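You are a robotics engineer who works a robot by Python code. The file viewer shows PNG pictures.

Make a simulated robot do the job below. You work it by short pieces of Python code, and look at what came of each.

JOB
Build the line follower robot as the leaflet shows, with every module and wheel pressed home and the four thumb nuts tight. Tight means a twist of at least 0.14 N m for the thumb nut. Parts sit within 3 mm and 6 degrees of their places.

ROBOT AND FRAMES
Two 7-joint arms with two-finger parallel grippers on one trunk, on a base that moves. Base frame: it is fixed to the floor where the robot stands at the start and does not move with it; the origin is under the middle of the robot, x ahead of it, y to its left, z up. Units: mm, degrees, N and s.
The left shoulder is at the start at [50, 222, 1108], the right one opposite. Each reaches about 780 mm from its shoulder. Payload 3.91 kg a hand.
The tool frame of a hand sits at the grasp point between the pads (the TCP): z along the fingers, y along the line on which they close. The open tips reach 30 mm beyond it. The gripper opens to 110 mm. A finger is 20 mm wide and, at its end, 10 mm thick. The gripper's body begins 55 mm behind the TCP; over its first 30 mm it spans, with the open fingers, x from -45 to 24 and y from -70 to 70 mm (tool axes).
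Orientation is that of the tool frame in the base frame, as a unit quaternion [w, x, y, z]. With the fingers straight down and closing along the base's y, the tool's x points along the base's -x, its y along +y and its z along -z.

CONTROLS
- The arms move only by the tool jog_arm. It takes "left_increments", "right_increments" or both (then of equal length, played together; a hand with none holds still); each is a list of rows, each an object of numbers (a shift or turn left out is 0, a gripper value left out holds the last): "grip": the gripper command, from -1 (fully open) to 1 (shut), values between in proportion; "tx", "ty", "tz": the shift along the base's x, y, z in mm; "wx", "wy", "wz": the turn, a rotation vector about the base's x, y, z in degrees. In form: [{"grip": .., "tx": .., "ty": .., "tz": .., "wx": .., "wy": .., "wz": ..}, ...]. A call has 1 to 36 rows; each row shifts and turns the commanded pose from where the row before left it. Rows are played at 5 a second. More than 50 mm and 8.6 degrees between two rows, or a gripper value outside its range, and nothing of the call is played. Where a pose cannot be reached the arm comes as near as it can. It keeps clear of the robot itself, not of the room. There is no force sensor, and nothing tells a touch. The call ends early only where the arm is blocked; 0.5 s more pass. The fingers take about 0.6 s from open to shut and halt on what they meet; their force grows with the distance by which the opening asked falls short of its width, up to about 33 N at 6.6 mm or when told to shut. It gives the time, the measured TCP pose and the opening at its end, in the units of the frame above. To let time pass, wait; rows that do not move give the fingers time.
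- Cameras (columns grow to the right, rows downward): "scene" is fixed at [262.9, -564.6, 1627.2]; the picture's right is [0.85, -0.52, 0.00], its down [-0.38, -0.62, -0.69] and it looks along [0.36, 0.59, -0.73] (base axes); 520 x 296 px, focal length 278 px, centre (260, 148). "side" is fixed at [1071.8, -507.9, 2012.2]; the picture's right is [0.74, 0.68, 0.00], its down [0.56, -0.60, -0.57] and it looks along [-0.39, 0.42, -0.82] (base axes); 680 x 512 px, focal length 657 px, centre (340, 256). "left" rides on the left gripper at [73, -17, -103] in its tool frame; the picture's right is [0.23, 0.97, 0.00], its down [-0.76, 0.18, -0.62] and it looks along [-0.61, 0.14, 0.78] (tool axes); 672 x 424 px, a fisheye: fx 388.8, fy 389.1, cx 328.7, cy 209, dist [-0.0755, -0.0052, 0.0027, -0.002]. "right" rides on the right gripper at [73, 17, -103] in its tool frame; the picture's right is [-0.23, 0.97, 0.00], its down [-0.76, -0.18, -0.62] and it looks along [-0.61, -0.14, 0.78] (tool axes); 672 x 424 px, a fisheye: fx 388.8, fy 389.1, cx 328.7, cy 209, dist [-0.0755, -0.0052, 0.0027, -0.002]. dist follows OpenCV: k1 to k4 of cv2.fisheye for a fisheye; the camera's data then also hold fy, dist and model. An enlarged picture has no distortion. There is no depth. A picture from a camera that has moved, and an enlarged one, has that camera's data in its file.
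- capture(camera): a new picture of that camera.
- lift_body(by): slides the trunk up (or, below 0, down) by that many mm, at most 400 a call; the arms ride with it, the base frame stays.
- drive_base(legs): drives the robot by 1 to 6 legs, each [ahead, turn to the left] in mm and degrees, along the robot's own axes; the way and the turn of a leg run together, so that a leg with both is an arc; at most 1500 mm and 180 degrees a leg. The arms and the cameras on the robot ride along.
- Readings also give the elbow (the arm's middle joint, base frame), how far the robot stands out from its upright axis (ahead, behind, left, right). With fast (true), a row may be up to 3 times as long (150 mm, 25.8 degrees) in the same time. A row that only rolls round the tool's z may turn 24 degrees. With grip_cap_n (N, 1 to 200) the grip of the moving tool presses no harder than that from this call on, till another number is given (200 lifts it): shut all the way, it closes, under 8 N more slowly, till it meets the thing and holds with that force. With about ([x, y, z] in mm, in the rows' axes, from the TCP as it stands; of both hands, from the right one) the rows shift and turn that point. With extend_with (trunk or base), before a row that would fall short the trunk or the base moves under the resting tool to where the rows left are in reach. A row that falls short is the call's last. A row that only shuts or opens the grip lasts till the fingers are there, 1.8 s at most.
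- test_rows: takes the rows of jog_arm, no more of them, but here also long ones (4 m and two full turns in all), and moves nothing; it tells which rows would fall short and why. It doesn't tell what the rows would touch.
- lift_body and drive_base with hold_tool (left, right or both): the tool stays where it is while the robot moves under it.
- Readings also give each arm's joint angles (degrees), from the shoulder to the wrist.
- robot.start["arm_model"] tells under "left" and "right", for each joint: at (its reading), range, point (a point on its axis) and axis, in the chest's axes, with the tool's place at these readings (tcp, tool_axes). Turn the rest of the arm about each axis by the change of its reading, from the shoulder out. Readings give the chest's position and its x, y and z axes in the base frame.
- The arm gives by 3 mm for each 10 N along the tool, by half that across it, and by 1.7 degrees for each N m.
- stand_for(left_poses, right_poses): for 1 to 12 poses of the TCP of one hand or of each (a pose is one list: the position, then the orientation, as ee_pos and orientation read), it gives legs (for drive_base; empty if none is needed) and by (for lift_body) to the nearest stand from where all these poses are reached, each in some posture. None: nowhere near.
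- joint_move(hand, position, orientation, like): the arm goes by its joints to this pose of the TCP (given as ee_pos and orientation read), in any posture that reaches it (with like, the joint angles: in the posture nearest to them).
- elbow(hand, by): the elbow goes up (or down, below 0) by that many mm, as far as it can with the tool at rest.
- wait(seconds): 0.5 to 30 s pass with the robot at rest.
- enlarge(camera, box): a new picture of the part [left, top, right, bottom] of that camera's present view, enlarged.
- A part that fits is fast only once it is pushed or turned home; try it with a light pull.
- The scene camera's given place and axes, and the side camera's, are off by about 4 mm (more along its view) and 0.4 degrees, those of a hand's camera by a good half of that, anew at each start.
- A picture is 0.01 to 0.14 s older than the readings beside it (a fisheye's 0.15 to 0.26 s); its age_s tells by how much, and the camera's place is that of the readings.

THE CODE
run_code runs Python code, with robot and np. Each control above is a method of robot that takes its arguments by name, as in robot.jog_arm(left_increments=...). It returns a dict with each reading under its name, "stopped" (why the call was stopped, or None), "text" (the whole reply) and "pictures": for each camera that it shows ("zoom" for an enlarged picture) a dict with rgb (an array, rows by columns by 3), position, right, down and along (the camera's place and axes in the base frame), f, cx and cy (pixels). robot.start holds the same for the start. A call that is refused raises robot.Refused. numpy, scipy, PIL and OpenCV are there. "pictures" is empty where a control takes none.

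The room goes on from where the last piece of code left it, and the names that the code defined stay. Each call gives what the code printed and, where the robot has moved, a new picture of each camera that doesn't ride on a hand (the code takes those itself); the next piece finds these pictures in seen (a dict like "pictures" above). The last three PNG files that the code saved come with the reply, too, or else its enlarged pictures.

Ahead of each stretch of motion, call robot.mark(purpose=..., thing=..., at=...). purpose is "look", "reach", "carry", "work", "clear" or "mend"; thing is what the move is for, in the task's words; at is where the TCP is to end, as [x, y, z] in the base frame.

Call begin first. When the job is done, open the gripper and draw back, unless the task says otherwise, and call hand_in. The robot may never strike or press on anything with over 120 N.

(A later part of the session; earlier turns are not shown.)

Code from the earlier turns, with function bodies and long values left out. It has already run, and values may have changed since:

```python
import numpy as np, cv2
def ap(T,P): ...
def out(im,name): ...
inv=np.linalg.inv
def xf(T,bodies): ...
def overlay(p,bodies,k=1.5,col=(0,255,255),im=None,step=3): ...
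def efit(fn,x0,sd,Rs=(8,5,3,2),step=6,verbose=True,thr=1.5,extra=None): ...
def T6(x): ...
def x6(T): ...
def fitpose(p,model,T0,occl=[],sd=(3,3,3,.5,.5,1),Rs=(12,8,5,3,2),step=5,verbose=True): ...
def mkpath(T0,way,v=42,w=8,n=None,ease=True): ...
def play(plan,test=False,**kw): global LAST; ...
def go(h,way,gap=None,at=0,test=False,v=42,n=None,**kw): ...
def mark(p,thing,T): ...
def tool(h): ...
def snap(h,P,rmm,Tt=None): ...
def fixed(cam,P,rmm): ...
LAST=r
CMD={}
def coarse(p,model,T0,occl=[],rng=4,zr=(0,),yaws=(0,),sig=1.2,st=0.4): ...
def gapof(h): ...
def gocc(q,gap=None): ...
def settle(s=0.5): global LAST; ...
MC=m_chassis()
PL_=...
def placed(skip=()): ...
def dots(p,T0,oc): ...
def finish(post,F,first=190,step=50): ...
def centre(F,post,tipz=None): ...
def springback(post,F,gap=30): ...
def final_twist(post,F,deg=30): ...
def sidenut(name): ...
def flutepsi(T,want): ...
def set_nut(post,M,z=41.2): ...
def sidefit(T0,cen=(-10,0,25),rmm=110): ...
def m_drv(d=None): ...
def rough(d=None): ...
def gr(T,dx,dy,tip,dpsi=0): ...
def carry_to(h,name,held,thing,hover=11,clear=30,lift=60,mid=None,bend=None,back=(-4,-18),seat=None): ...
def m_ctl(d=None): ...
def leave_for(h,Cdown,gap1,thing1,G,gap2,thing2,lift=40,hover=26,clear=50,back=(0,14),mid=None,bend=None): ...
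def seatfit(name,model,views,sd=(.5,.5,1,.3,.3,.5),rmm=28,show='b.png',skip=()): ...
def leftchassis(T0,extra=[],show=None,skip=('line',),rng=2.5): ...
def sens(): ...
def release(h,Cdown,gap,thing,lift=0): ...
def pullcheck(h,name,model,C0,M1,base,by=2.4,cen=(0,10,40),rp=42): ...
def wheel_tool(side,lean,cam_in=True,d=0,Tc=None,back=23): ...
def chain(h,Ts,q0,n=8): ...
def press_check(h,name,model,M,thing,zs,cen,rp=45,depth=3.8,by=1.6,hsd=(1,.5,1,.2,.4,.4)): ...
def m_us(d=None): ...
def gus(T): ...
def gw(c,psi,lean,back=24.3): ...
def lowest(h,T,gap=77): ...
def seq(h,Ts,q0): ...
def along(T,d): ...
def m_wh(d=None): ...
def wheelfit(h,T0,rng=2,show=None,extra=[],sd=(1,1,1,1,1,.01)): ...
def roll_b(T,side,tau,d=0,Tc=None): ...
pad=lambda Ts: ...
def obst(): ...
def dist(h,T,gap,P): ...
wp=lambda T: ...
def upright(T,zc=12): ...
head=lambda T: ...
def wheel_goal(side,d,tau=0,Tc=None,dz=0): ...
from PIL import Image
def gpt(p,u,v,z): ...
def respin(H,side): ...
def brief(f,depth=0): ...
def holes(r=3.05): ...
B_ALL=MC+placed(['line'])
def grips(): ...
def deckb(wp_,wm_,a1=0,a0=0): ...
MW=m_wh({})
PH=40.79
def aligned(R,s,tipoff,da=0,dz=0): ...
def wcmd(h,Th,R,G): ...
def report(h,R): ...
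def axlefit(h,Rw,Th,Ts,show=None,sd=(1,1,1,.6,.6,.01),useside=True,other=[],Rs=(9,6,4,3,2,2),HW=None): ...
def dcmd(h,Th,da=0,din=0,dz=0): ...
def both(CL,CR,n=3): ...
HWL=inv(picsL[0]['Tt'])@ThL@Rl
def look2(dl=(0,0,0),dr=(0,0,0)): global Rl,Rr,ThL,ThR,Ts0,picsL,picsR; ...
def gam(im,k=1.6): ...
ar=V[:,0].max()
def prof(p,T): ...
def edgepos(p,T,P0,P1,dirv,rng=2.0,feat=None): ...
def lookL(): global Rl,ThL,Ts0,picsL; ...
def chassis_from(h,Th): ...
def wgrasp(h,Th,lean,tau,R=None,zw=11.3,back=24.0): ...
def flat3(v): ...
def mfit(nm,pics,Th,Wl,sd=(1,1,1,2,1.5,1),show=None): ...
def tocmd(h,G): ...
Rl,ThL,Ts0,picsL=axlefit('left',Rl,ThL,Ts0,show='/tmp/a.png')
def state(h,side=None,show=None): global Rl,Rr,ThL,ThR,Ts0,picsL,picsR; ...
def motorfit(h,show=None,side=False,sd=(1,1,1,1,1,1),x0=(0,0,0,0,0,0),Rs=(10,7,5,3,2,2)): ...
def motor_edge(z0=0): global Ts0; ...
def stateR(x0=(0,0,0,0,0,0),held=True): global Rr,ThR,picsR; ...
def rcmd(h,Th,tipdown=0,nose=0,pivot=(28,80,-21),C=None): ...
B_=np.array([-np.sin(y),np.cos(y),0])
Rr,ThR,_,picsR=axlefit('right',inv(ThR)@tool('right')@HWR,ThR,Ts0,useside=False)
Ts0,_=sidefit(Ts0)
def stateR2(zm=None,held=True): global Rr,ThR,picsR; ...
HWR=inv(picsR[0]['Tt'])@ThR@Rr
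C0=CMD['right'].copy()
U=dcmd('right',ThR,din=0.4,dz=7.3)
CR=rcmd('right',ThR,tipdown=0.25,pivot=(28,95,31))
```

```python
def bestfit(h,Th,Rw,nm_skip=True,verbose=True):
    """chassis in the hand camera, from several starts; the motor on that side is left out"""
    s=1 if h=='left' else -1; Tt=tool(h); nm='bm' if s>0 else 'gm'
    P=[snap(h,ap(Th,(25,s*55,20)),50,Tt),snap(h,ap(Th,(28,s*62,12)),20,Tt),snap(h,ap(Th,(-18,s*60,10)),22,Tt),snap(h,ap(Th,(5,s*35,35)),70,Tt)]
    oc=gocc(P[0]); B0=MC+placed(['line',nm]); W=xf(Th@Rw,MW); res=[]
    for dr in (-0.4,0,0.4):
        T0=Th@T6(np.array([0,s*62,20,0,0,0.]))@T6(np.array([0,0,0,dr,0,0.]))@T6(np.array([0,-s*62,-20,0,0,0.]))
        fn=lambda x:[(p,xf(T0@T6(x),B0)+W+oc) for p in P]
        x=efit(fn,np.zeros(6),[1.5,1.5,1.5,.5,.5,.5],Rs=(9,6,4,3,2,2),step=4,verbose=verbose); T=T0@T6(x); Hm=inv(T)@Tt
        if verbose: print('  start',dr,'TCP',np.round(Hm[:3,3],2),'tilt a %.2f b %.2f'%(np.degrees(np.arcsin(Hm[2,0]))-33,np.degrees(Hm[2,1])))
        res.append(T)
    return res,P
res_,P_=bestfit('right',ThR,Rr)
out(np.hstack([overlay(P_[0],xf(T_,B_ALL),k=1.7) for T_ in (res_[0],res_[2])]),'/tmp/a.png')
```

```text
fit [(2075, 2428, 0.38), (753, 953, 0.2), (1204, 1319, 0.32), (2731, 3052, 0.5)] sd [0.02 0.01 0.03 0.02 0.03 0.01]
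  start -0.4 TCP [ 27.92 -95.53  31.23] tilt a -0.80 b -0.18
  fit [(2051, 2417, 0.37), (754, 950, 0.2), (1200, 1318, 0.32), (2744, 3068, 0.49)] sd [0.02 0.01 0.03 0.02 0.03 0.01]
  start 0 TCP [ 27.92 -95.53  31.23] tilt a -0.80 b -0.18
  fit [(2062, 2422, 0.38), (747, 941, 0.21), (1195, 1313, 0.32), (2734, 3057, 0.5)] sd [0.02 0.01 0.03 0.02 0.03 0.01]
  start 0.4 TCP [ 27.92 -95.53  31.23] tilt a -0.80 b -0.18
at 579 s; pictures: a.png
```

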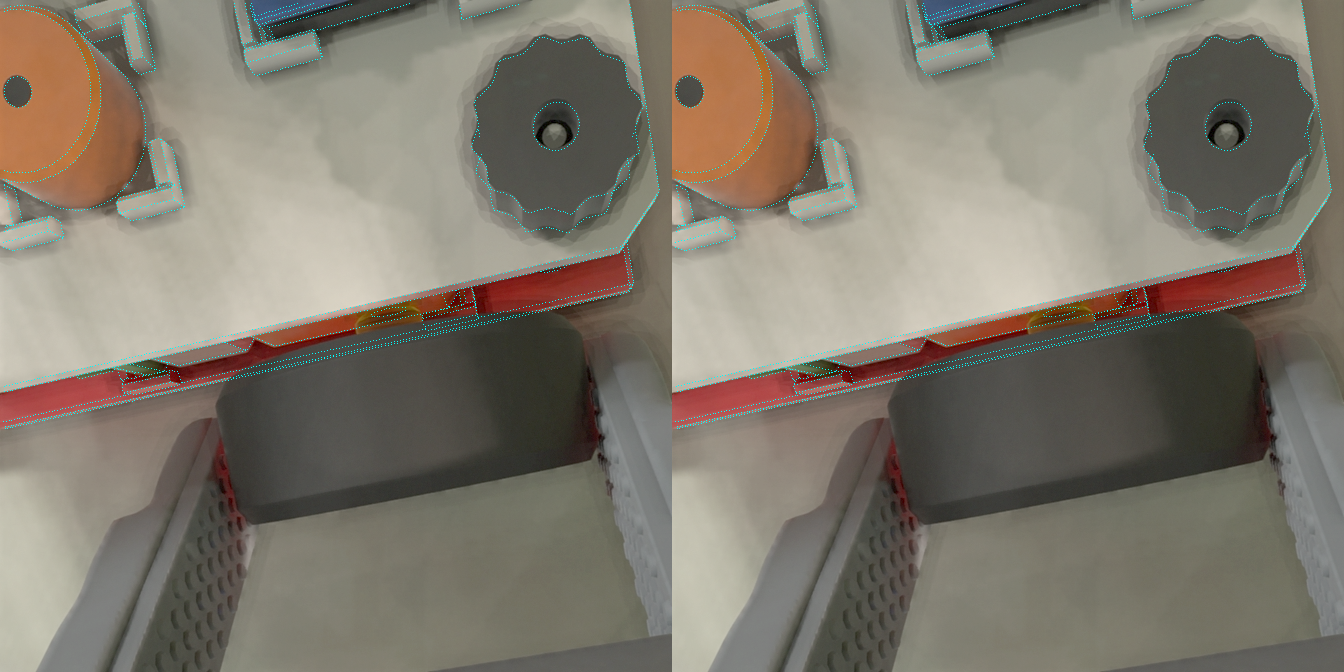

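```python
def stateR3(tag=''):
    global ThR,Rr,picsR
    Tt=tool('right'); h='right'; s=-1
    Th=chassis_from0('right',ThR)
    Rw=inv(Th)@Tt@HWR
    P=[snap(h,ap(Th,(25,s*65,20)),52,Tt),snap(h,ap(Th,(28,s*62,12)),20,Tt),snap(h,ap(Th,(-12,s*60,10)),24,Tt),snap(h,ap(Th,(5,s*35,35)),70,Tt)]
    oc=gocc(P[0]); B0=MC+placed(['line','gm']); W0=Tt@HWR
    fn=lambda x:[(p,xf(Th@T6(x[:6]),B0)+xf(W0@T6(x[6:12]),MW)+oc) for p in P]
    x=efit(fn,np.zeros(12),[1.5,1.5,1.5,.5,.5,.5,.5,.5,.5,.6,.6,.01],Rs=(9,6,4,3,2,2),step=4,verbose=False)
    ThR=Th@T6(x[:6]); W=W0@T6(x[6:12]); Rr=inv(ThR)@W; picsR=P; Hm=inv(ThR)@Tt; report('right',Rr)
    z,T=motor_edge(); ez=edgepos(z,T,[ar,-50,3.7],[ar,-47.5,3.7],[0,0,1],rng=3.0,feat=lambda o:100*o[:,1]/(o[:,0]+5))[0]+1.57
    zm=ez+1.7*(ap(Rr,(0,0,PH))[0]-28)
    print('TCP',np.round(Hm[:3,3],2),'tilt a %.2f b %.2f'%(np.degrees(np.arcsin(Hm[2,0]))-33,np.degrees(Hm[2,1])),'wheel in tool',np.round(ap(inv(Tt)@W,(0,0,12)),2),'pitch in tool %.2f'%(np.degrees((inv(Tt)@W)[2,2]-HWR[2,2])/0.84),'motor rear z %.2f'%zm)
    motorfit('right','/tmp/b.png',x0=(0,0,max(zm,0),0,0,0),sd=(1,1,.01,.3,.01,1))
def chassis_from0(h,Th):
    s=1 if h=='left' else -1; B0=MC+placed(['line','bm' if s>0 else 'gm'])
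    z3=snap(h,ap(Th,(5,s*45,30)),75); oc=gocc(z3); T=coarse(z3,B0,Th,oc,3,(-1,0,1)); return fitpose(z3,B0,T,oc,sd=(2,2,2,.4,.4,.6),Rs=(8,5,3,2,2),verbose=False)
stateR3()
CR=rcmd('right',ThR,tipdown=0.95,nose=0.2,pivot=(28,95,31)); CR[2,3]-=2.4; CR[:3,3]+=0.8*B_
mark('mend','motor',CR)
go('right',[CR],n=4); settle()
stateR3()
```

```text
right tip: da -0.00 off face -8.22 dz 1.10 | hub off face 0.75 | yaw 0.04 pitch -0.97
  fit [(2652, 2864, 0.37)] sd [0.13 0.13 0.19 0.08 0.05 0.05]
side [686.04 381.66 840.37   0.1   -0.46 -21.72]
{'motor bottom': 0.49, 'plate rear low': 0.99, 'plate rear low2': 0.92, 'deck rear low': 0.43}
TCP [ 27.96 -95.54  31.27] tilt a -0.82 b -0.19 wheel in tool [ 3.04  0.07 24.23] pitch in tool -0.01 motor rear z 0.56
gm shift [-0.07 -0.33  0.56 -0.4  -0.    0.05] sd [0.03 0.01 0.01 0.07 0.01 0.04]
right tip: da -0.28 off face -8.63 dz -0.21 | hub off face 0.34 | yaw 0.07 pitch -0.49
 t=579.8 right cmd [675.62 282.37 868.39] psi -112.0 off [ 0.3 -0.9  4.4] [ 0.8 -0.2  0.4] gap 63.5 J [  81   48  -93  108 -102   51    8]
right tip: da -0.14 off face -8.63 dz 1.05 | hub off face 0.33 | yaw 0.04 pitch -1.63
  fit [(2600, 2818, 0.39)] sd [0.13 0.13 0.19 0.08 0.05 0.05]
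side [686.02 381.67 840.38   0.09  -0.45 -21.71]
{'motor bottom': 0.7, 'plate rear low': 1.02, 'plate rear low2': 0.95, 'deck rear low': 0.43}
TCP [ 27.86 -94.91  31.79] tilt a -1.53 b -0.26 wheel in tool [ 3.04  0.05 24.28] pitch in tool -0.06 motor rear z 0.53
gm shift [ 0.18 -0.07  0.53 -0.02 -0.    0.49] sd [0.03 0.02 0.01 0.19 0.01 0.04]
right tip: da -0.61 off face -8.69 dz -0.09 | hub off face 0.27 | yaw 0.49 pitch -1.49
at 580 s; pictures: scene, side, b.png
```

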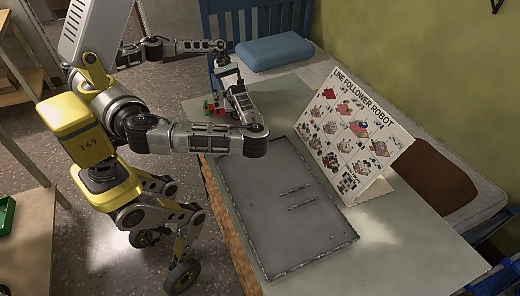

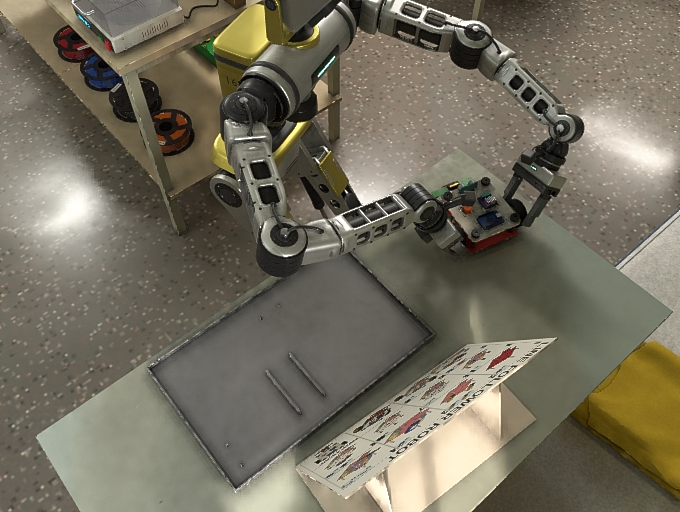

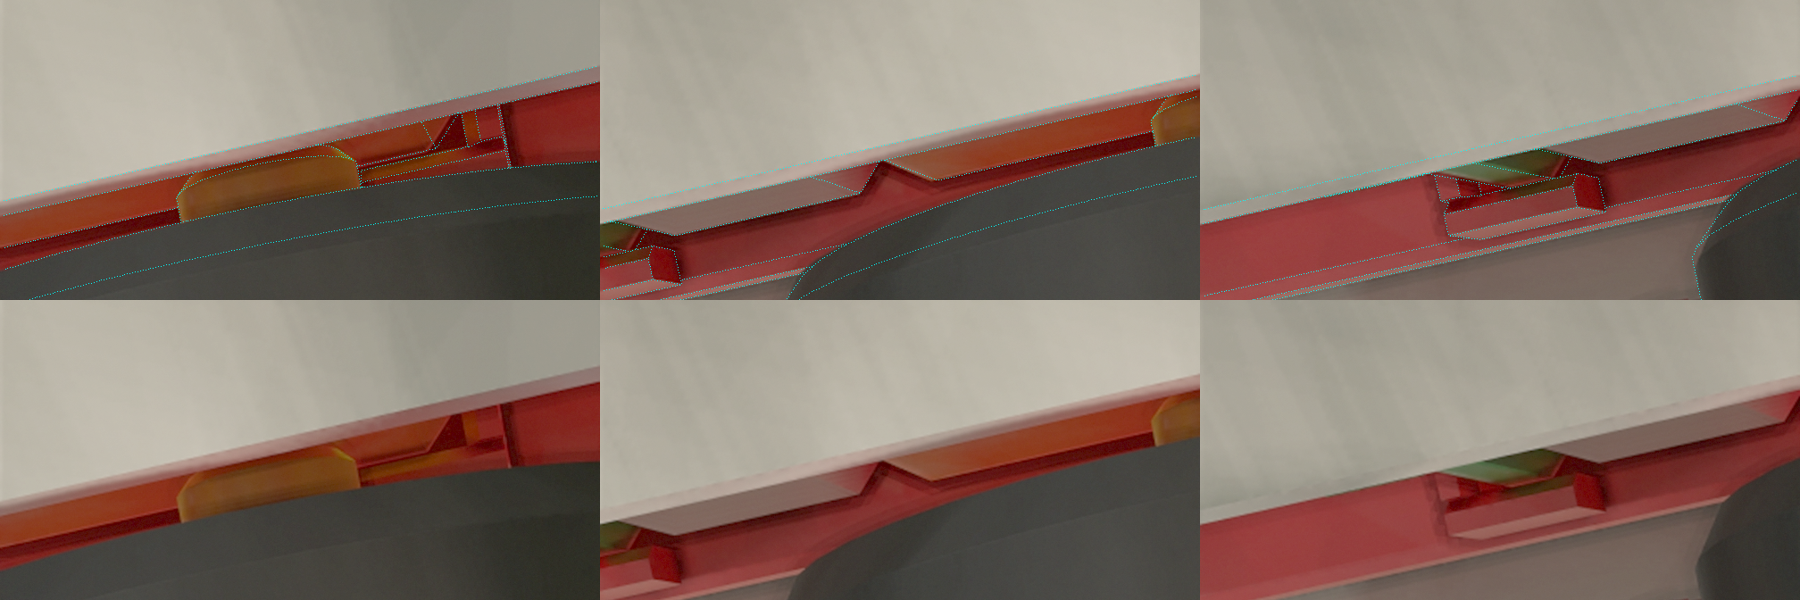

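```python
C0=CMD['right'].copy()
CR=rcmd('right',ThR,tipdown=-2.0,nose=-0.3,pivot=(28,95,31)); CR[2,3]=871.7; CR[:3,3]-=1.0*B_
mark('clear','wheel',CR)
play({'right':([C0]*2+mkpath(C0,[CR],n=2),{0:72})}); settle()
def restR(show='/tmp/b.png'):
    global ThR,Rr,picsR
    Tt=tool('right'); h='right'; s=-1
    Th=chassis_from0('right',ThR)
    P=[snap(h,ap(Th,(25,s*65,20)),52,Tt),snap(h,ap(Th,(28,s*62,12)),20,Tt),snap(h,ap(Th,(-12,s*60,10)),24,Tt),snap(h,ap(Th,(5,s*35,35)),70,Tt)]
    oc=gocc(P[0]); B0=MC+placed(['line','gm']); R0_=aligned(Rr,-1,-8.55,dz=0.4)
    fn=lambda x:[(p,xf(Th@T6(x[:6]),B0+xf(R0_@T6(x[6:12]),MW))+oc) for p in P]
    x=efit(fn,np.zeros(12),[1.5,1.5,1.5,.5,.5,.5,1,1,1,1,1,.01],Rs=(12,9,6,4,3,2,2),step=4,verbose=False)
    ThR=Th@T6(x[:6]); Rr=R0_@T6(x[6:12]); picsR=P; Hm=inv(ThR)@Tt; report('right',Rr)
    z,T=motor_edge()
    print('TCP',np.round(Hm[:3,3],2),'tilt a %.2f b %.2f'%(np.degrees(np.arcsin(Hm[2,0]))-33,np.degrees(Hm[2,1])),'wheel in tool',np.round(ap(inv(Hm)@Rr,(0,0,12)),2))
    motorfit('right',show,sd=(1,1,.01,.3,.01,1))
restR()
```

```text
t=581.9 right cmd [675.25 281.41 871.7 ] psi -112.0 off [ 0.5  2.  -2.1] [-0.5 -0.5  0.5] gap 72.1 J [  81   49  -93  108 -103   50    8]
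right tip: da -0.44 off face -8.54 dz 0.37 | hub off face 0.43 | yaw 0.09 pitch -0.70
  fit [(2618, 2842, 0.36)] sd [0.13 0.13 0.19 0.08 0.05 0.05]
side [686.04 381.7  840.39   0.09  -0.45 -21.72]
{'motor bottom': 0.68, 'plate rear low': 1.0, 'plate rear low2': 0.95, 'deck rear low': 0.42}
TCP [ 28.24 -95.45  30.78] tilt a -0.56 b 0.05 wheel in tool [ 2.91 -0.73 24.68]
gm shift [-0.26  0.   -0.    0.03 -0.    0.07] sd [0.02 0.01 0.01 0.06 0.01 0.03]
right tip: da -0.22 off face -8.54 dz 0.31 | hub off face 0.43 | yaw 0.16 pitch -0.71
at 582 s; pictures: scene, side, b.png
```

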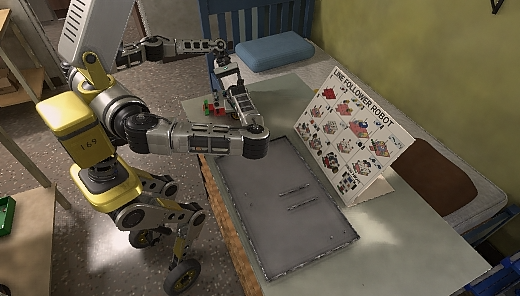

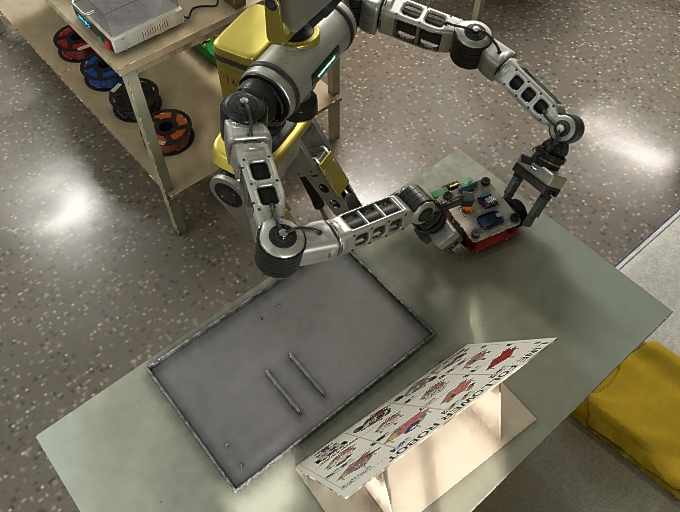

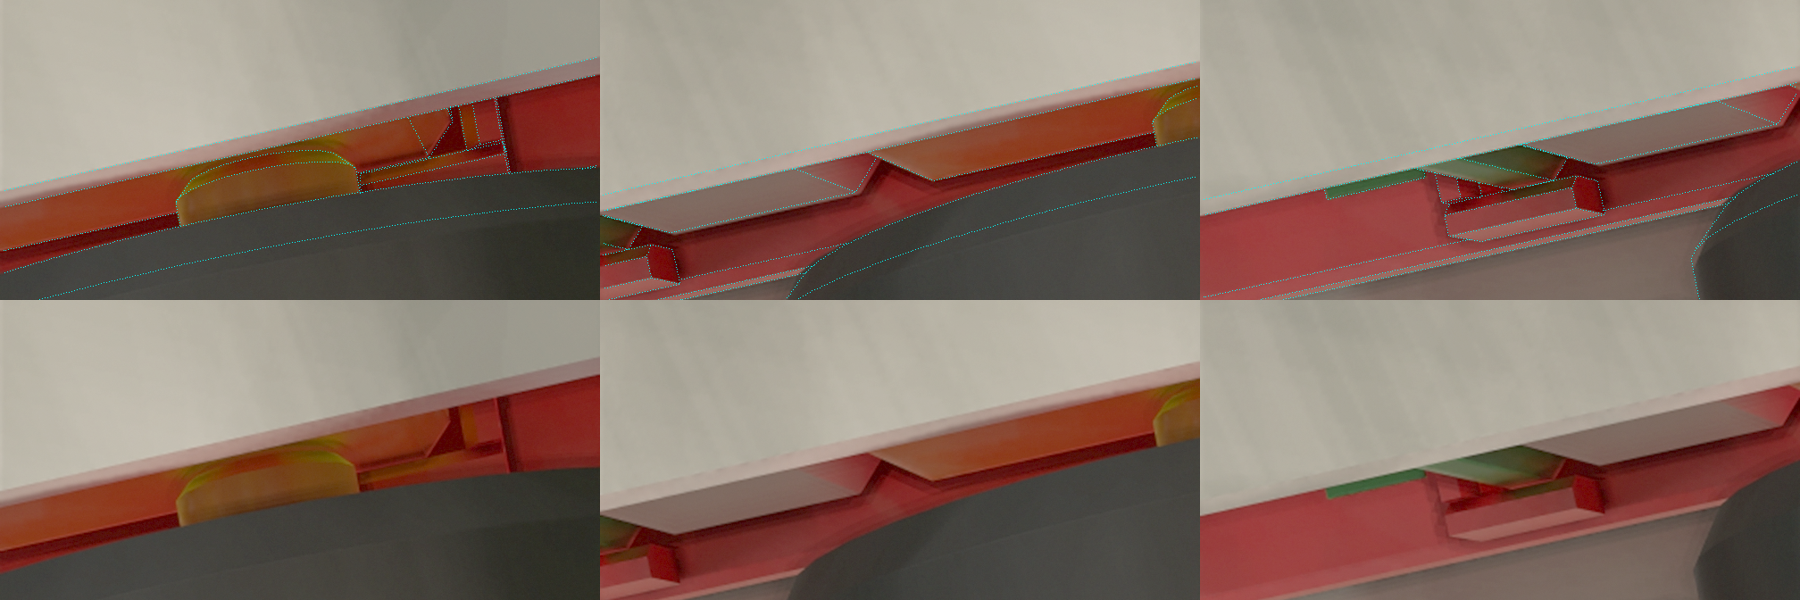

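```python
HWR=inv(picsR[0]['Tt'])@ThR@Rr; HWR[1,3]+=0.55
C0=CMD['right'].copy(); C1=dcmd('right',ThR,da=-0.3)
CR=rcmd('right',ThR,tipdown=0.75,pivot=(28,-40,-22),C=C1); print(np.round(CR[:3,3]-C0[:3,3],2))
mark('work','motor',CR)
play({'right':([C1],{0:0})},grip_cap_n=3); settle(1.0)
print(gapof('right'))
go('right',[CR],n=4); settle()
stateR3()
```

```text
[-0.02  0.76  1.77]
 t=583.4 right cmd [674.97 281.53 871.7 ] psi -112.0 off [ 0.8  1.8 -1.8] [-0.5 -0.5  0.5] gap 64.2 J [  81   49  -93  108 -103   50    8]
64.2
 t=585.3 right cmd [675.22 282.17 873.47] psi -112.0 off [ 1.7  0.8 -1.9] [-0.2 -0.4  0.5] gap 64.2 J [  81   48  -93  108 -103   51    8]
right tip: da 0.09 off face -8.84 dz 1.79 | hub off face 0.13 | yaw -0.34 pitch -0.60
  fit [(2593, 2819, 0.36)] sd [0.13 0.13 0.19 0.08 0.05 0.05]
side [686.04 381.69 840.39   0.1   -0.45 -21.72]
{'motor bottom': 1.06, 'plate rear low': 1.03, 'plate rear low2': 0.93, 'deck rear low': 0.43}
TCP [ 28.4  -95.11  32.08] tilt a -1.01 b -0.05 wheel in tool [ 3.12 -0.11 24.58] pitch in tool -0.55 motor rear z 1.29
gm shift [ 0.18  0.1   1.29 -0.03 -0.    0.48] sd [0.03 0.02 0.01 0.15 0.01 0.03]
right tip: da -0.19 off face -8.74 dz 0.44 | hub off face 0.23 | yaw 0.20 pitch -0.26
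at 586 s; pictures: scene, side, b.png
```

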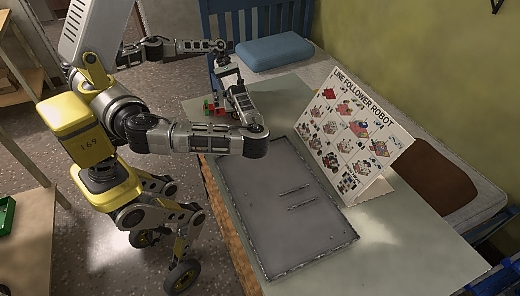

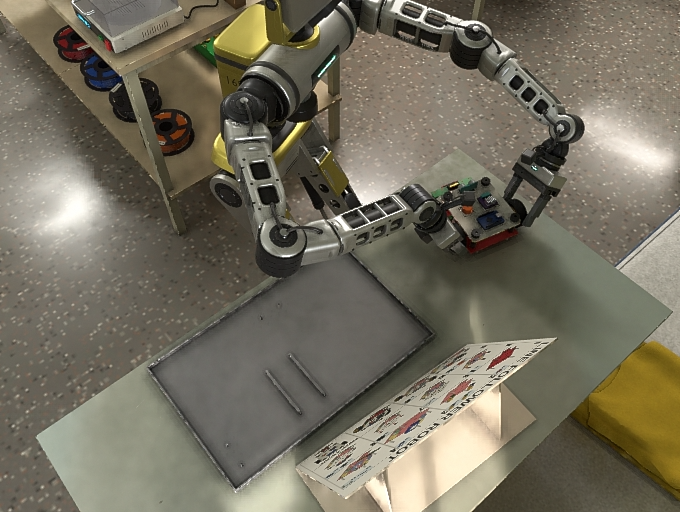

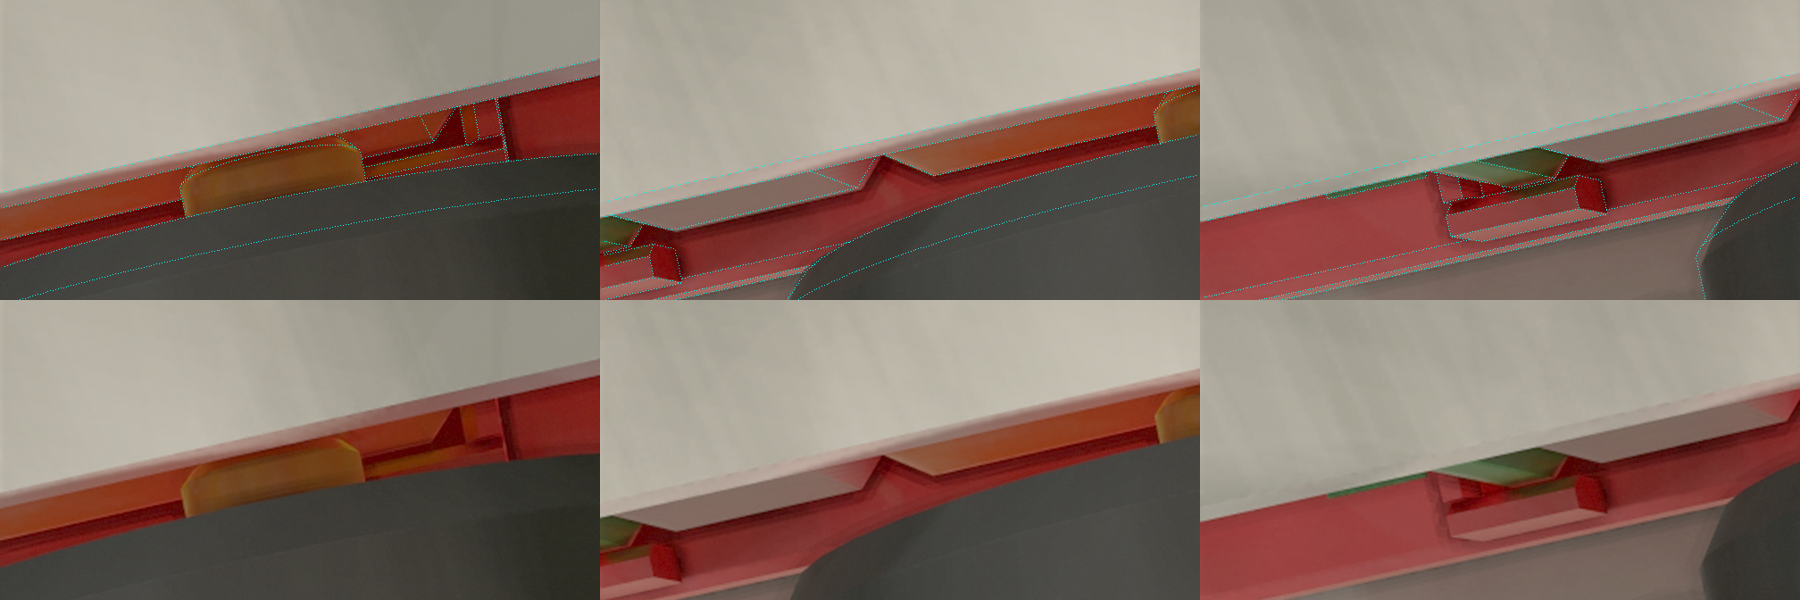

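```python
def stateL(held=True,zm=None):
    global ThL,Rl,picsL,Ts0
    Tt=tool('left'); h='left'; s=1
    Th=chassis_from0('left',ThL); Ts0,_=sidefit(Ts0)
    P=[snap(h,ap(Th,(25,s*65,20)),52,Tt),snap(h,ap(Th,(28,s*62,12)),20,Tt),snap(h,ap(Th,(-12,s*60,10)),24,Tt),snap(h,ap(Th,(5,s*35,35)),70,Tt)]
    zs_=fixed('side',ap(Ts0,(15,45,20)),80); og=grips()
    oc=gocc(P[0]); B0=MC+placed(['line','bm']); Rw=inv(Th)@Tt@HWL if held else Rl
    def fn(x):
        B=B0+xf(Rw@T6(x[6:12]),MW)
        return [(p,xf(Th@T6(x[:6]),B)+oc) for p in P]+[(zs_,xf(Ts0@T6(x[12:18]),B)+og)]
    x=efit(fn,np.zeros(18),[1.5,1.5,1.5,.5,.5,.5,1,1,1,1,1,.01,1,1,.3,.2,.2,.4],Rs=(10,7,4,3,2,2),step=4,verbose=False)
    ThL=Th@T6(x[:6]); Rl=Rw@T6(x[6:12]); picsL=P; Hm=inv(ThL)@Tt; report('left',Rl)
    print('TCP',np.round(Hm[:3,3],2),'axis b-slope %.2f'%np.degrees(np.arctan2(Hm[1,0],Hm[1,2])),'wheel in tool',np.round(ap(inv(Hm)@Rl,(0,0,12)),2))
    motorfit('left','/tmp/a.png',x0=(0,0,0 if zm is None else zm,0,0,0),sd=(1,1,1.5,.5,.5,1))
stateL(False)
HWL=inv(picsL[0]['Tt'])@ThL@Rl; print(HWL[:3,3])
C0=CMD['left'].copy()
CL=rcmd('left',ThL,tipdown=0.75,pivot=(28,-40,-22)); print(np.round(CL[:3,3]-C0[:3,3],2))
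mark('work','motor',CL)
play({'left':([C0],{0:0})},grip_cap_n=3); settle(0.7)
go('left',[CL],n=4); settle()
stateL(True)
```

```text
fit [(2596, 2812, 0.37)] sd [0.13 0.13 0.19 0.08 0.05 0.05]
side [686.04 381.69 840.39   0.09  -0.45 -21.72]
left tip: da 0.27 off face -8.51 dz 1.07 | hub off face 0.46 | yaw -0.50 pitch 0.64
TCP [23.76 93.34 31.97] axis b-slope -123.18 wheel in tool [-0.12  0.57 24.97]
bm shift [ 0.27  0.09  0.7  -0.21  0.48 -0.91] sd [0.03 0.03 0.14 0.07 0.15 0.04]
left tip: da -0.11 off face -8.37 dz 0.42 | hub off face 0.60 | yaw 0.34 pitch 0.46
[-10.25   0.57  18.53]
[-0.27 -0.68  1.74]
 t=587.0 left cmd [740.83 458.85 871.82] psi 67.8 off [ 0.7 -0.5  1.3] [0.2 0.2 0.1] gap 64.4 J [  84   10  -99   34  -49   76 -114]
 t=588.7 left cmd [740.56 458.18 873.55] psi 67.6 off [ 1.4 -0.2  0.1] [-0.   0.1  0.1] gap 64.4 J [  85   10  -99   35  -49   76 -113]
  fit [(2596, 2811, 0.37)] sd [0.13 0.13 0.19 0.08 0.05 0.05]
side [686.18 381.61 840.39   0.1   -0.45 -21.87]
left tip: da 0.28 off face -8.60 dz 2.58 | hub off face 0.37 | yaw -0.57 pitch 0.02
TCP [23.35 93.14 33.68] axis b-slope -122.63 wheel in tool [ 0.02  0.08 24.91]
bm shift [ 0.39  0.14  2.3   0.34  0.26 -0.92] sd [0.03 0.03 0.17 0.07 0.17 0.04]
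left tip: da -0.14 off face -8.41 dz 0.16 | hub off face 0.56 | yaw 0.36 pitch 0.40
at 589 s; pictures: scene, side, a.png
```

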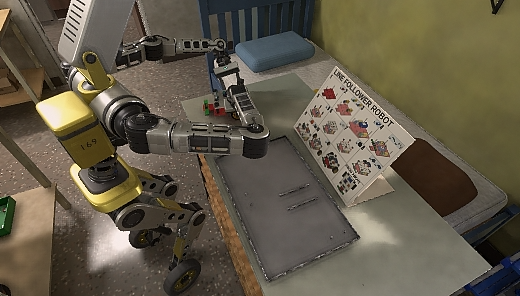

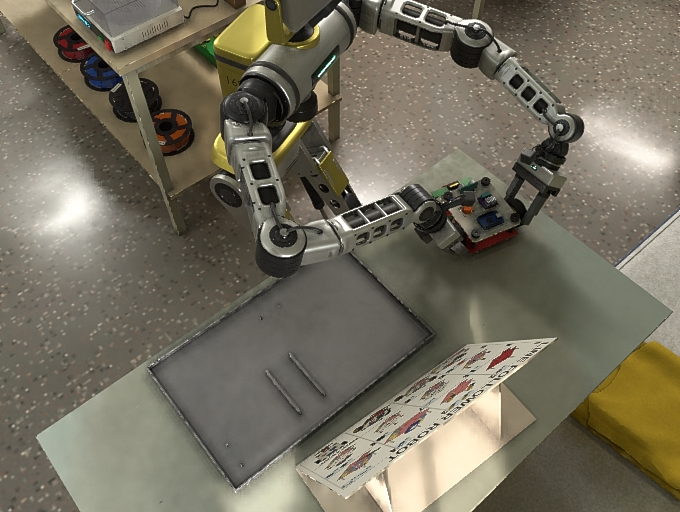

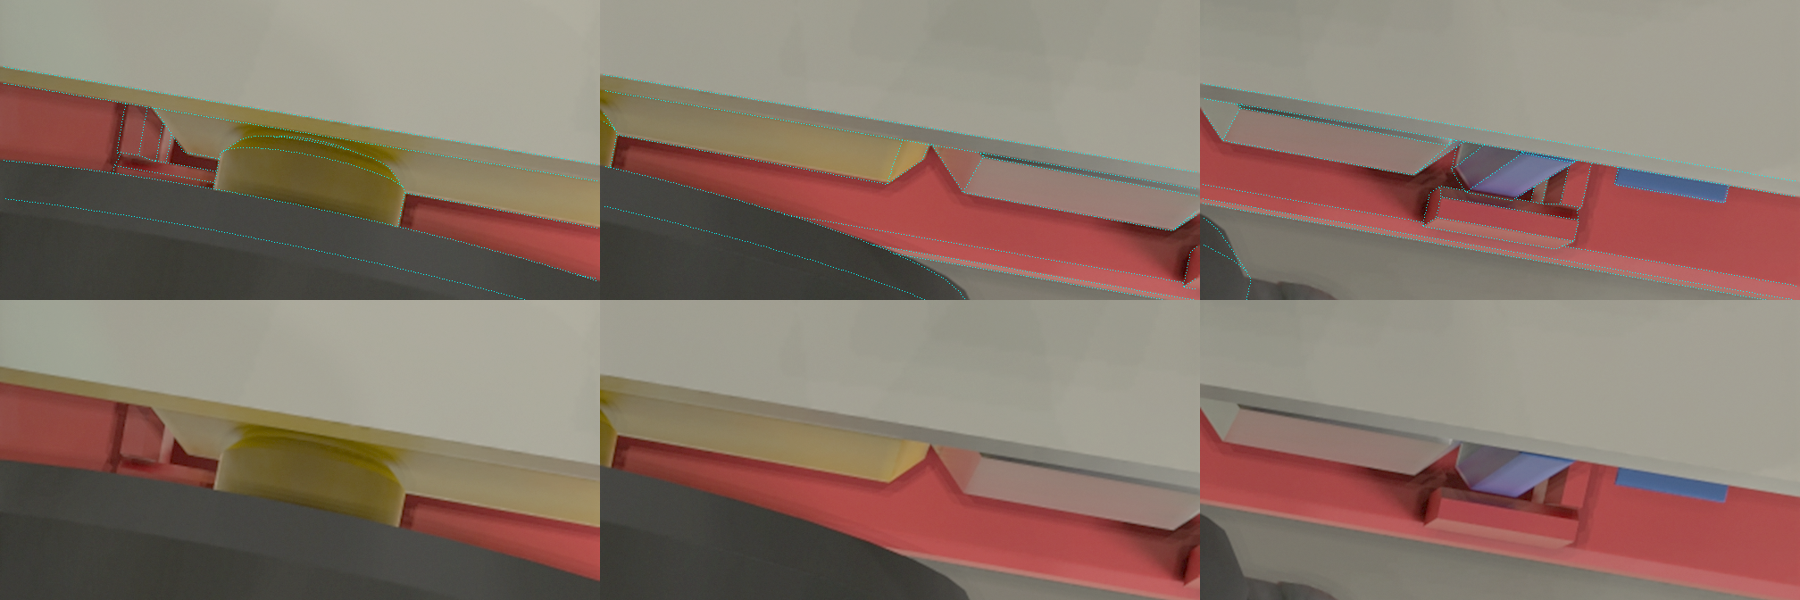

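```python
HWL=inv(picsL[0]['Tt'])@ThL@Rl; HWR=inv(picsR[0]['Tt'])@ThR@Rr
UL=dcmd('left',ThL,dz=6.3); UR=dcmd('right',ThR,dz=7.3)
for d in (30,24,18):
    OL=dcmd('left',ThL,dz=6.3,din=-d); print(d,end=' '); go('left',[UL,OL],test=True)
OR=dcmd('right',ThR,dz=7.3,din=-30); go('right',[UR,OR],test=True)
```

```text
30 1 rows: every row is in reach
24 1 rows: every row is in reach
18 1 rows: every row is in reach
1 rows: every row is in reach
at 589 s; pictures: scene, side
```

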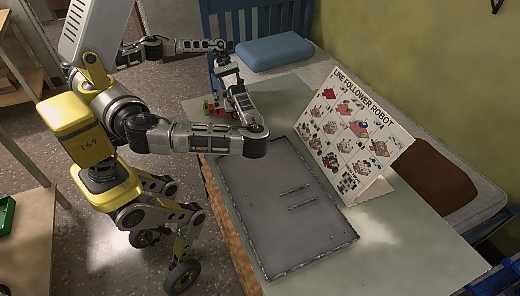

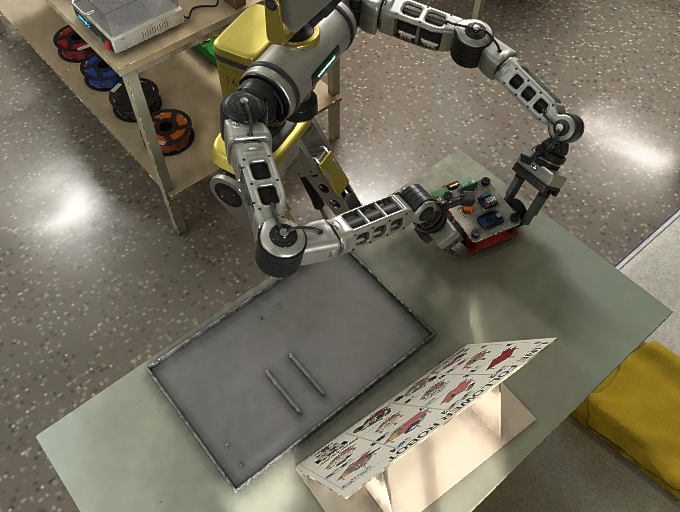

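```python
PLn={}
for h,Th,dz0 in (('left',ThL,6.3),('right',ThR,7.3)):
    C0=CMD[h].copy(); U=dcmd(h,Th,dz=dz0); O_=dcmd(h,Th,dz=dz0,din=-30); V_=dcmd(h,Th,dz=dz0+25,din=-31)
    PLn[h]=([C0]*2+mkpath(C0,[U],n=3)+[U]+mkpath(U,[O_],n=3)+[O_]+mkpath(O_,[V_],n=3),{0:0})
play(PLn,test=True)
mark('mend','motor',PLn['right'][0][-1])
play(PLn,grip_cap_n=200); settle()
Ts0,_=sidefit(Ts0)
RmR0=inv(PL_['gm'][0])@aligned(Rr,-1,-8.55); RmL0=inv(PL_['bm'][0])@aligned(Rl,1,-8.55)   # wheel in motor
def heldfit(h,show):
    nm='bm' if h=='left' else 'gm'; HW=HWL if h=='left' else HWR; Rm=RmL0 if h=='left' else RmR0
    Tt=tool(h); W=Tt@HW; M=W@inv(Rm); Mm=PL_[nm][1]
    P=[snap(h,ap(W,(0,0,28)),55,Tt),snap(h,ap(M,(15,0,15)),26,Tt),snap(h,ap(M,(-15,0,15)),26,Tt)]; oc=gocc(P[0])
    fn=lambda x:[(p,xf(W@T6(x[:6]),MW)+xf(M@T6(x[6:]),Mm)+oc) for p in P]
    x=efit(fn,np.zeros(12),[1,1,1,1,1,.01,1,1,1,1,2,1],Rs=(14,10,7,4,3,2,2),step=3)
    W2=W@T6(x[:6]); M2=M@T6(x[6:]); print(h,np.round(x,2)); report(h,PL_[nm][0]@inv(M2)@W2); print('  motor in the world',x6(M2))
    out(np.hstack([overlay(p,B,k=1.6) for p,B in fn(x)]),show); return inv(Tt)@W2,inv(Tt)@M2
HWR2,HMR=heldfit('right','/tmp/b.png'); HWL2,HML=heldfit('left','/tmp/a.png')
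```

```text
13 rows: every row is in reach
 t=592.4 left cmd [752.11 486.95 904.85] psi 67.6 off [0.3 1.2 0.3] [-0.   0.1  0.1] gap 63.7 J [  87    7  -97   24  -49   84 -118]
 t=592.4 right cmd [663.8  253.35 905.77] psi -112.0 off [ 0.1 -0.2 -0.6] [-0.2 -0.4  0.4] gap 63.5 J [ 84  55 -90 114 -99  54   6]
  fit [(2652, 3017, 0.38)] sd [0.13 0.13 0.19 0.08 0.05 0.05]
side [686.19 381.7  840.39   0.11  -0.41 -21.78]
  fit [(1310, 1599, 0.42), (1590, 1907, 0.37), (1403, 1690, 0.55)] sd [0.05 0.15 0.04 0.06 0.05 0.01 0.02 0.02 0.05 0.06 0.06 0.03]
right [-0.26  0.85 -0.16  0.08 -0.08  0.   -0.14  0.43 -1.17  1.07 -0.26  0.17]
right tip: da 0.49 off face -8.13 dz 1.90 | hub off face 0.84 | yaw 0.25 pitch -1.15
  motor in the world [661.88 303.13 873.47   0.57  -0.5  -21.31]
  fit [(1306, 1611, 0.35), (1528, 1813, 0.35), (1416, 1656, 0.37)] sd [0.05 0.14 0.04 0.06 0.05 0.01 0.02 0.02 0.04 0.06 0.08 0.03]
left [ 0.17  0.54 -0.08 -0.06  0.1  -0.   -0.04 -0.32 -0.47 -0.98  0.87 -0.09]
left tip: da -0.06 off face -8.32 dz 1.42 | hub off face 0.65 | yaw 0.18 pitch -0.90
  motor in the world [721.4  452.62 873.    -0.49   0.99 -22.53]
at 593 s; pictures: scene, side
```

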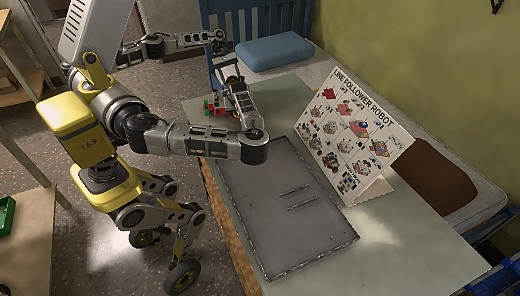

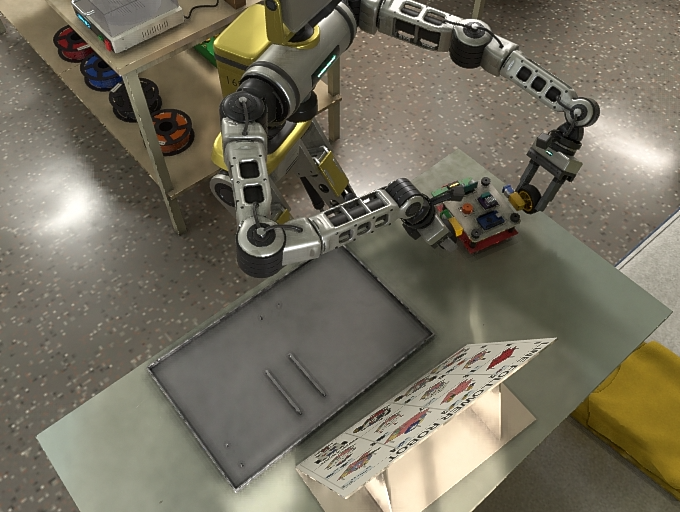

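```python
import inspect
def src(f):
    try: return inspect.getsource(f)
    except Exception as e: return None
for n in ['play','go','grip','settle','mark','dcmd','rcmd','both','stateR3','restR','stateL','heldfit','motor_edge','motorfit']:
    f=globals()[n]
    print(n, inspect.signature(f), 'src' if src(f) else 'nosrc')
print({k:np.round(x6(v),2) for k,v in CMD.items()})
print(LAST.keys())
print(LAST['text'][:2500])
```

```text
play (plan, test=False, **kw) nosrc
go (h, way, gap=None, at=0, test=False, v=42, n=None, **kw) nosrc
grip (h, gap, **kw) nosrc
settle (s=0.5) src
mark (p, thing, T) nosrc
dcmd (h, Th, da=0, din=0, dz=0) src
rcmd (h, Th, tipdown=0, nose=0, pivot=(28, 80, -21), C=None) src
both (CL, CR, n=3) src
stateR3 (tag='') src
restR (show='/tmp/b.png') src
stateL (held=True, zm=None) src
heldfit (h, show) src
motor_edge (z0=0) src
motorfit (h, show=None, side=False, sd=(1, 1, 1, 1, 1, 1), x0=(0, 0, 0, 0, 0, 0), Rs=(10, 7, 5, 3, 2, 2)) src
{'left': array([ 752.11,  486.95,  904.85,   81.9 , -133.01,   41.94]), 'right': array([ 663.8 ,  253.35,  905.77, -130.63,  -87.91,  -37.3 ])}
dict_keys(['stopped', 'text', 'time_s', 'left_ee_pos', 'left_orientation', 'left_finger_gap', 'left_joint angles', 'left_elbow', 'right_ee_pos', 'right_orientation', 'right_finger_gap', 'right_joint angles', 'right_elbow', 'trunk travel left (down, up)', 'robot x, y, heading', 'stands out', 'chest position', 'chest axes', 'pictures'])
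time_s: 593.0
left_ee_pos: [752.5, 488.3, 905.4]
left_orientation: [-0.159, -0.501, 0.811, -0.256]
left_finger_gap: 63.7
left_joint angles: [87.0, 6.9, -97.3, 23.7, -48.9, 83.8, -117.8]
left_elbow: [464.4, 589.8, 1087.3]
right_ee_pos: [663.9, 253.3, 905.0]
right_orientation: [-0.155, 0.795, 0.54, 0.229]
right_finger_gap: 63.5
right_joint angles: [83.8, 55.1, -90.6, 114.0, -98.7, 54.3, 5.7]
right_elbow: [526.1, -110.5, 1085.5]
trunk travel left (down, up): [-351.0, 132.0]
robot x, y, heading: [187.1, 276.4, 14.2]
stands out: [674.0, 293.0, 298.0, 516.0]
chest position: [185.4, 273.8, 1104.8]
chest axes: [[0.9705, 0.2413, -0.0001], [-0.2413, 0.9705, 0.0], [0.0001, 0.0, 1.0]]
at 593 s; pictures: none, as the robot has not moved
```

View /tmp/a.png

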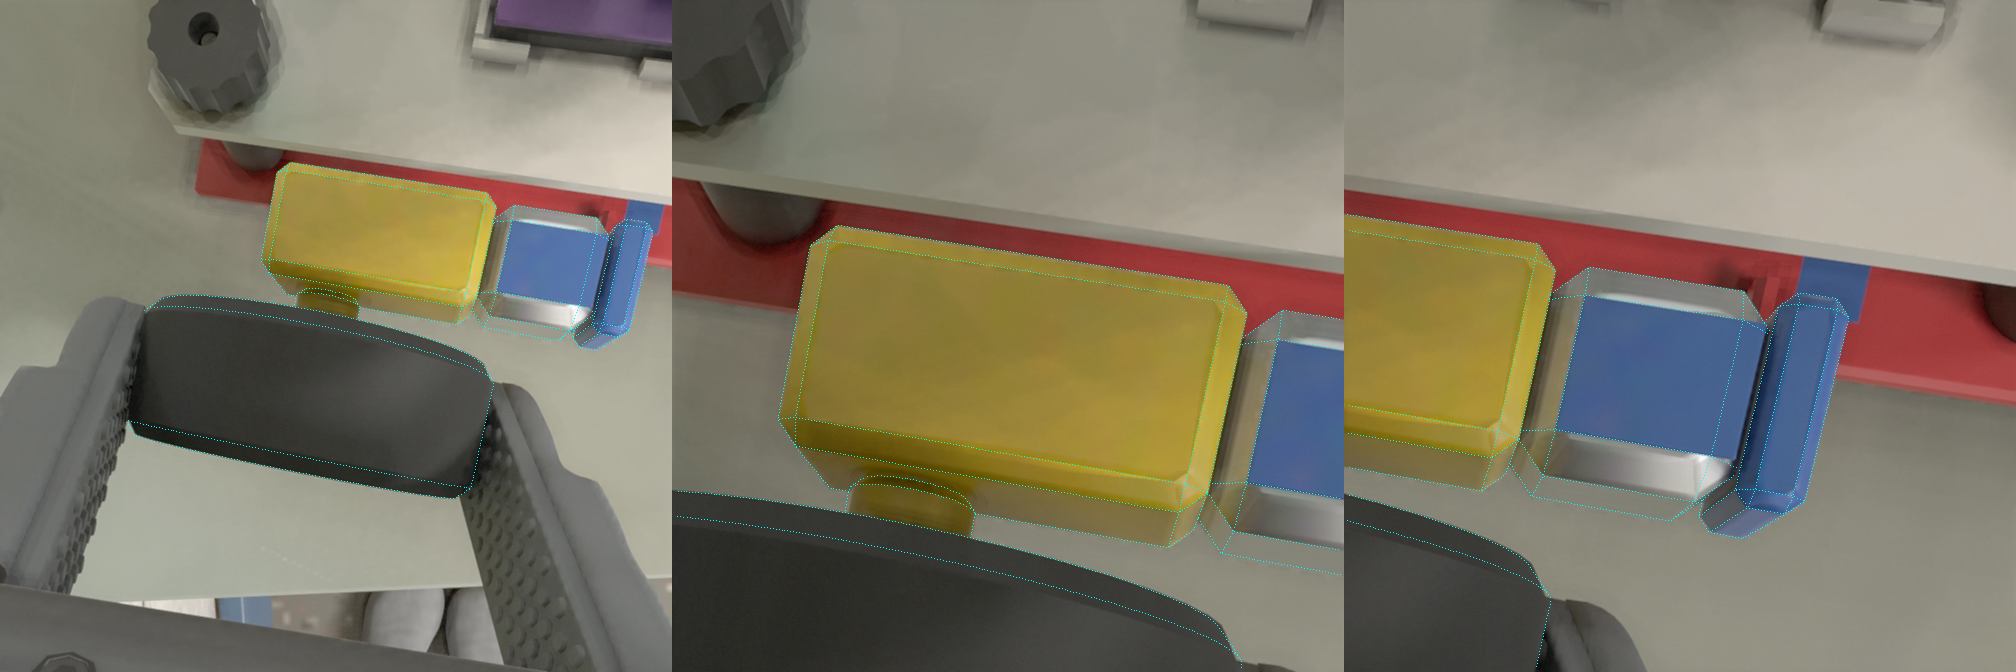

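View /tmp/b.png

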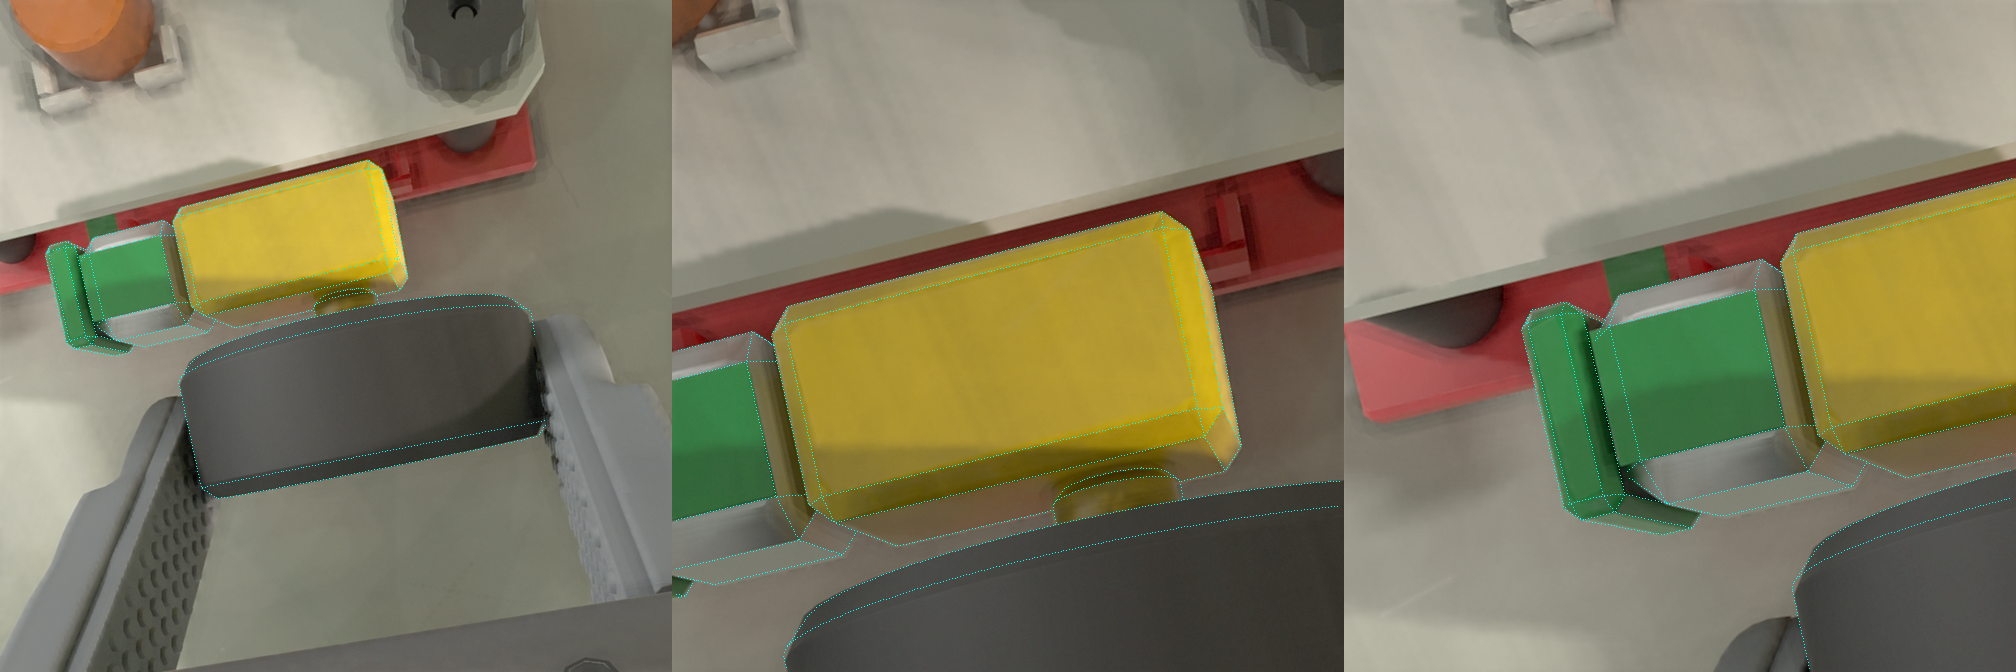

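```python
B_NM=MC+placed([k for k in PL_ if k not in ('gm','bm')])
def heldstate(h,show=None,side=False,sdm=(.5,.5,.5,.5,1,.5),verbose=True):
    """joint fit: chassis, motor and wheel in the hand camera; gives the motor in the chassis frame"""
    global ThL,ThR,HML,HMR,HWL2,HWR2
    s=1 if h=='left' else -1; nm='bm' if s>0 else 'gm'; Mm=PL_[nm][1]
    Tt=tool(h); Th=ThL if s>0 else ThR; HM=HML if s>0 else HMR; HW=HWL2 if s>0 else HWR2
    M=Tt@HM; W=Tt@HW
    P=[snap(h,ap(W,(0,0,28)),55,Tt),snap(h,ap(M,(20,s*5,10)),24,Tt),snap(h,ap(M,(-20,s*5,10)),24,Tt),snap(h,ap(Th,(5,s*35,35)),78,Tt)]
    oc=gocc(P[0])
    Th=coarse(P[3],B_NM,Th,oc+xf(M,Mm)+xf(W,MW),3,(-1,0,1))
    fn=lambda x:[(p,xf(Th@T6(x[:6]),B_NM)+xf(M@T6(x[6:12]),Mm)+xf(W@T6(x[12:18]),MW)+oc) for p in P]
    x=efit(fn,np.zeros(18),[2,2,2,.4,.4,.6]+list(sdm)+[.5,.5,.5,.5,.5,.01],Rs=(10,7,5,3,2,2),step=4,verbose=False)
    Th=Th@T6(x[:6]); M=M@T6(x[6:12]); W=W@T6(x[12:18]); Rm=inv(Th)@M; Hm=inv(Th)@Tt
    if s>0: ThL=Th
    else: ThR=Th
    if verbose:
        print(h,'chassis',np.round(x6(Th),2)); print('  motor off its seat',np.round(x6(inv(PL_[nm][0])@Rm),2),'sd',np.round(efit.sd[6:12],2)); print('  motor moved in tool',np.round(x[6:12],2),'wheel',np.round(x[12:17],2),'TCP in chassis',np.round(Hm[:3,3],2))
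    if show:
        V=fn(x); rs_=lambda im:np.array(Image.fromarray(im).resize((620,620)))
        out(np.hstack([rs_(overlay(p,B,k=1.6)) for p,B in V[1:]]),show)
    return Th,Rm,inv(Th)@W
Ts0,_=sidefit(Ts0); print('side',x6(Ts0))
ThR_,RmR,RwR=heldstate('right','/tmp/a.png')
ThL_,RmL,RwL=heldstate('left','/tmp/b.png')
```

```text
fit [(2645, 3016, 0.37)] sd [0.13 0.13 0.19 0.08 0.05 0.04]
side [686.19 381.71 840.39   0.12  -0.41 -21.79]
side [686.19 381.71 840.39   0.12  -0.41 -21.79]
right chassis [684.8  381.39 840.44  -0.12  -0.01 -21.72]
  motor off its seat [ -0.21 -31.31  32.86   0.77  -0.34   0.49] sd [0.02 0.02 0.04 0.06 0.06 0.03]
  motor moved in tool [ 0.01 -0.02  0.1  -0.    0.01 -0.04] wheel [ 0.03 -0.02 -0.01  0.02 -0.  ] TCP in chassis [  28.12 -127.04   64.03]
left chassis [684.85 380.17 840.84  -1.36   0.04 -21.78]
  motor off its seat [-0.78 30.15 34.06  0.65  1.21 -0.78] sd [0.02 0.02 0.04 0.06 0.08 0.03]
  motor moved in tool [-0.05  0.03  0.07 -0.01  0.1  -0.04] wheel [-0.02 -0.1   0.02 -0.02 -0.05] TCP in chassis [ 22.59 122.48  66.74]
at 593 s; pictures: a.png, b.png
```

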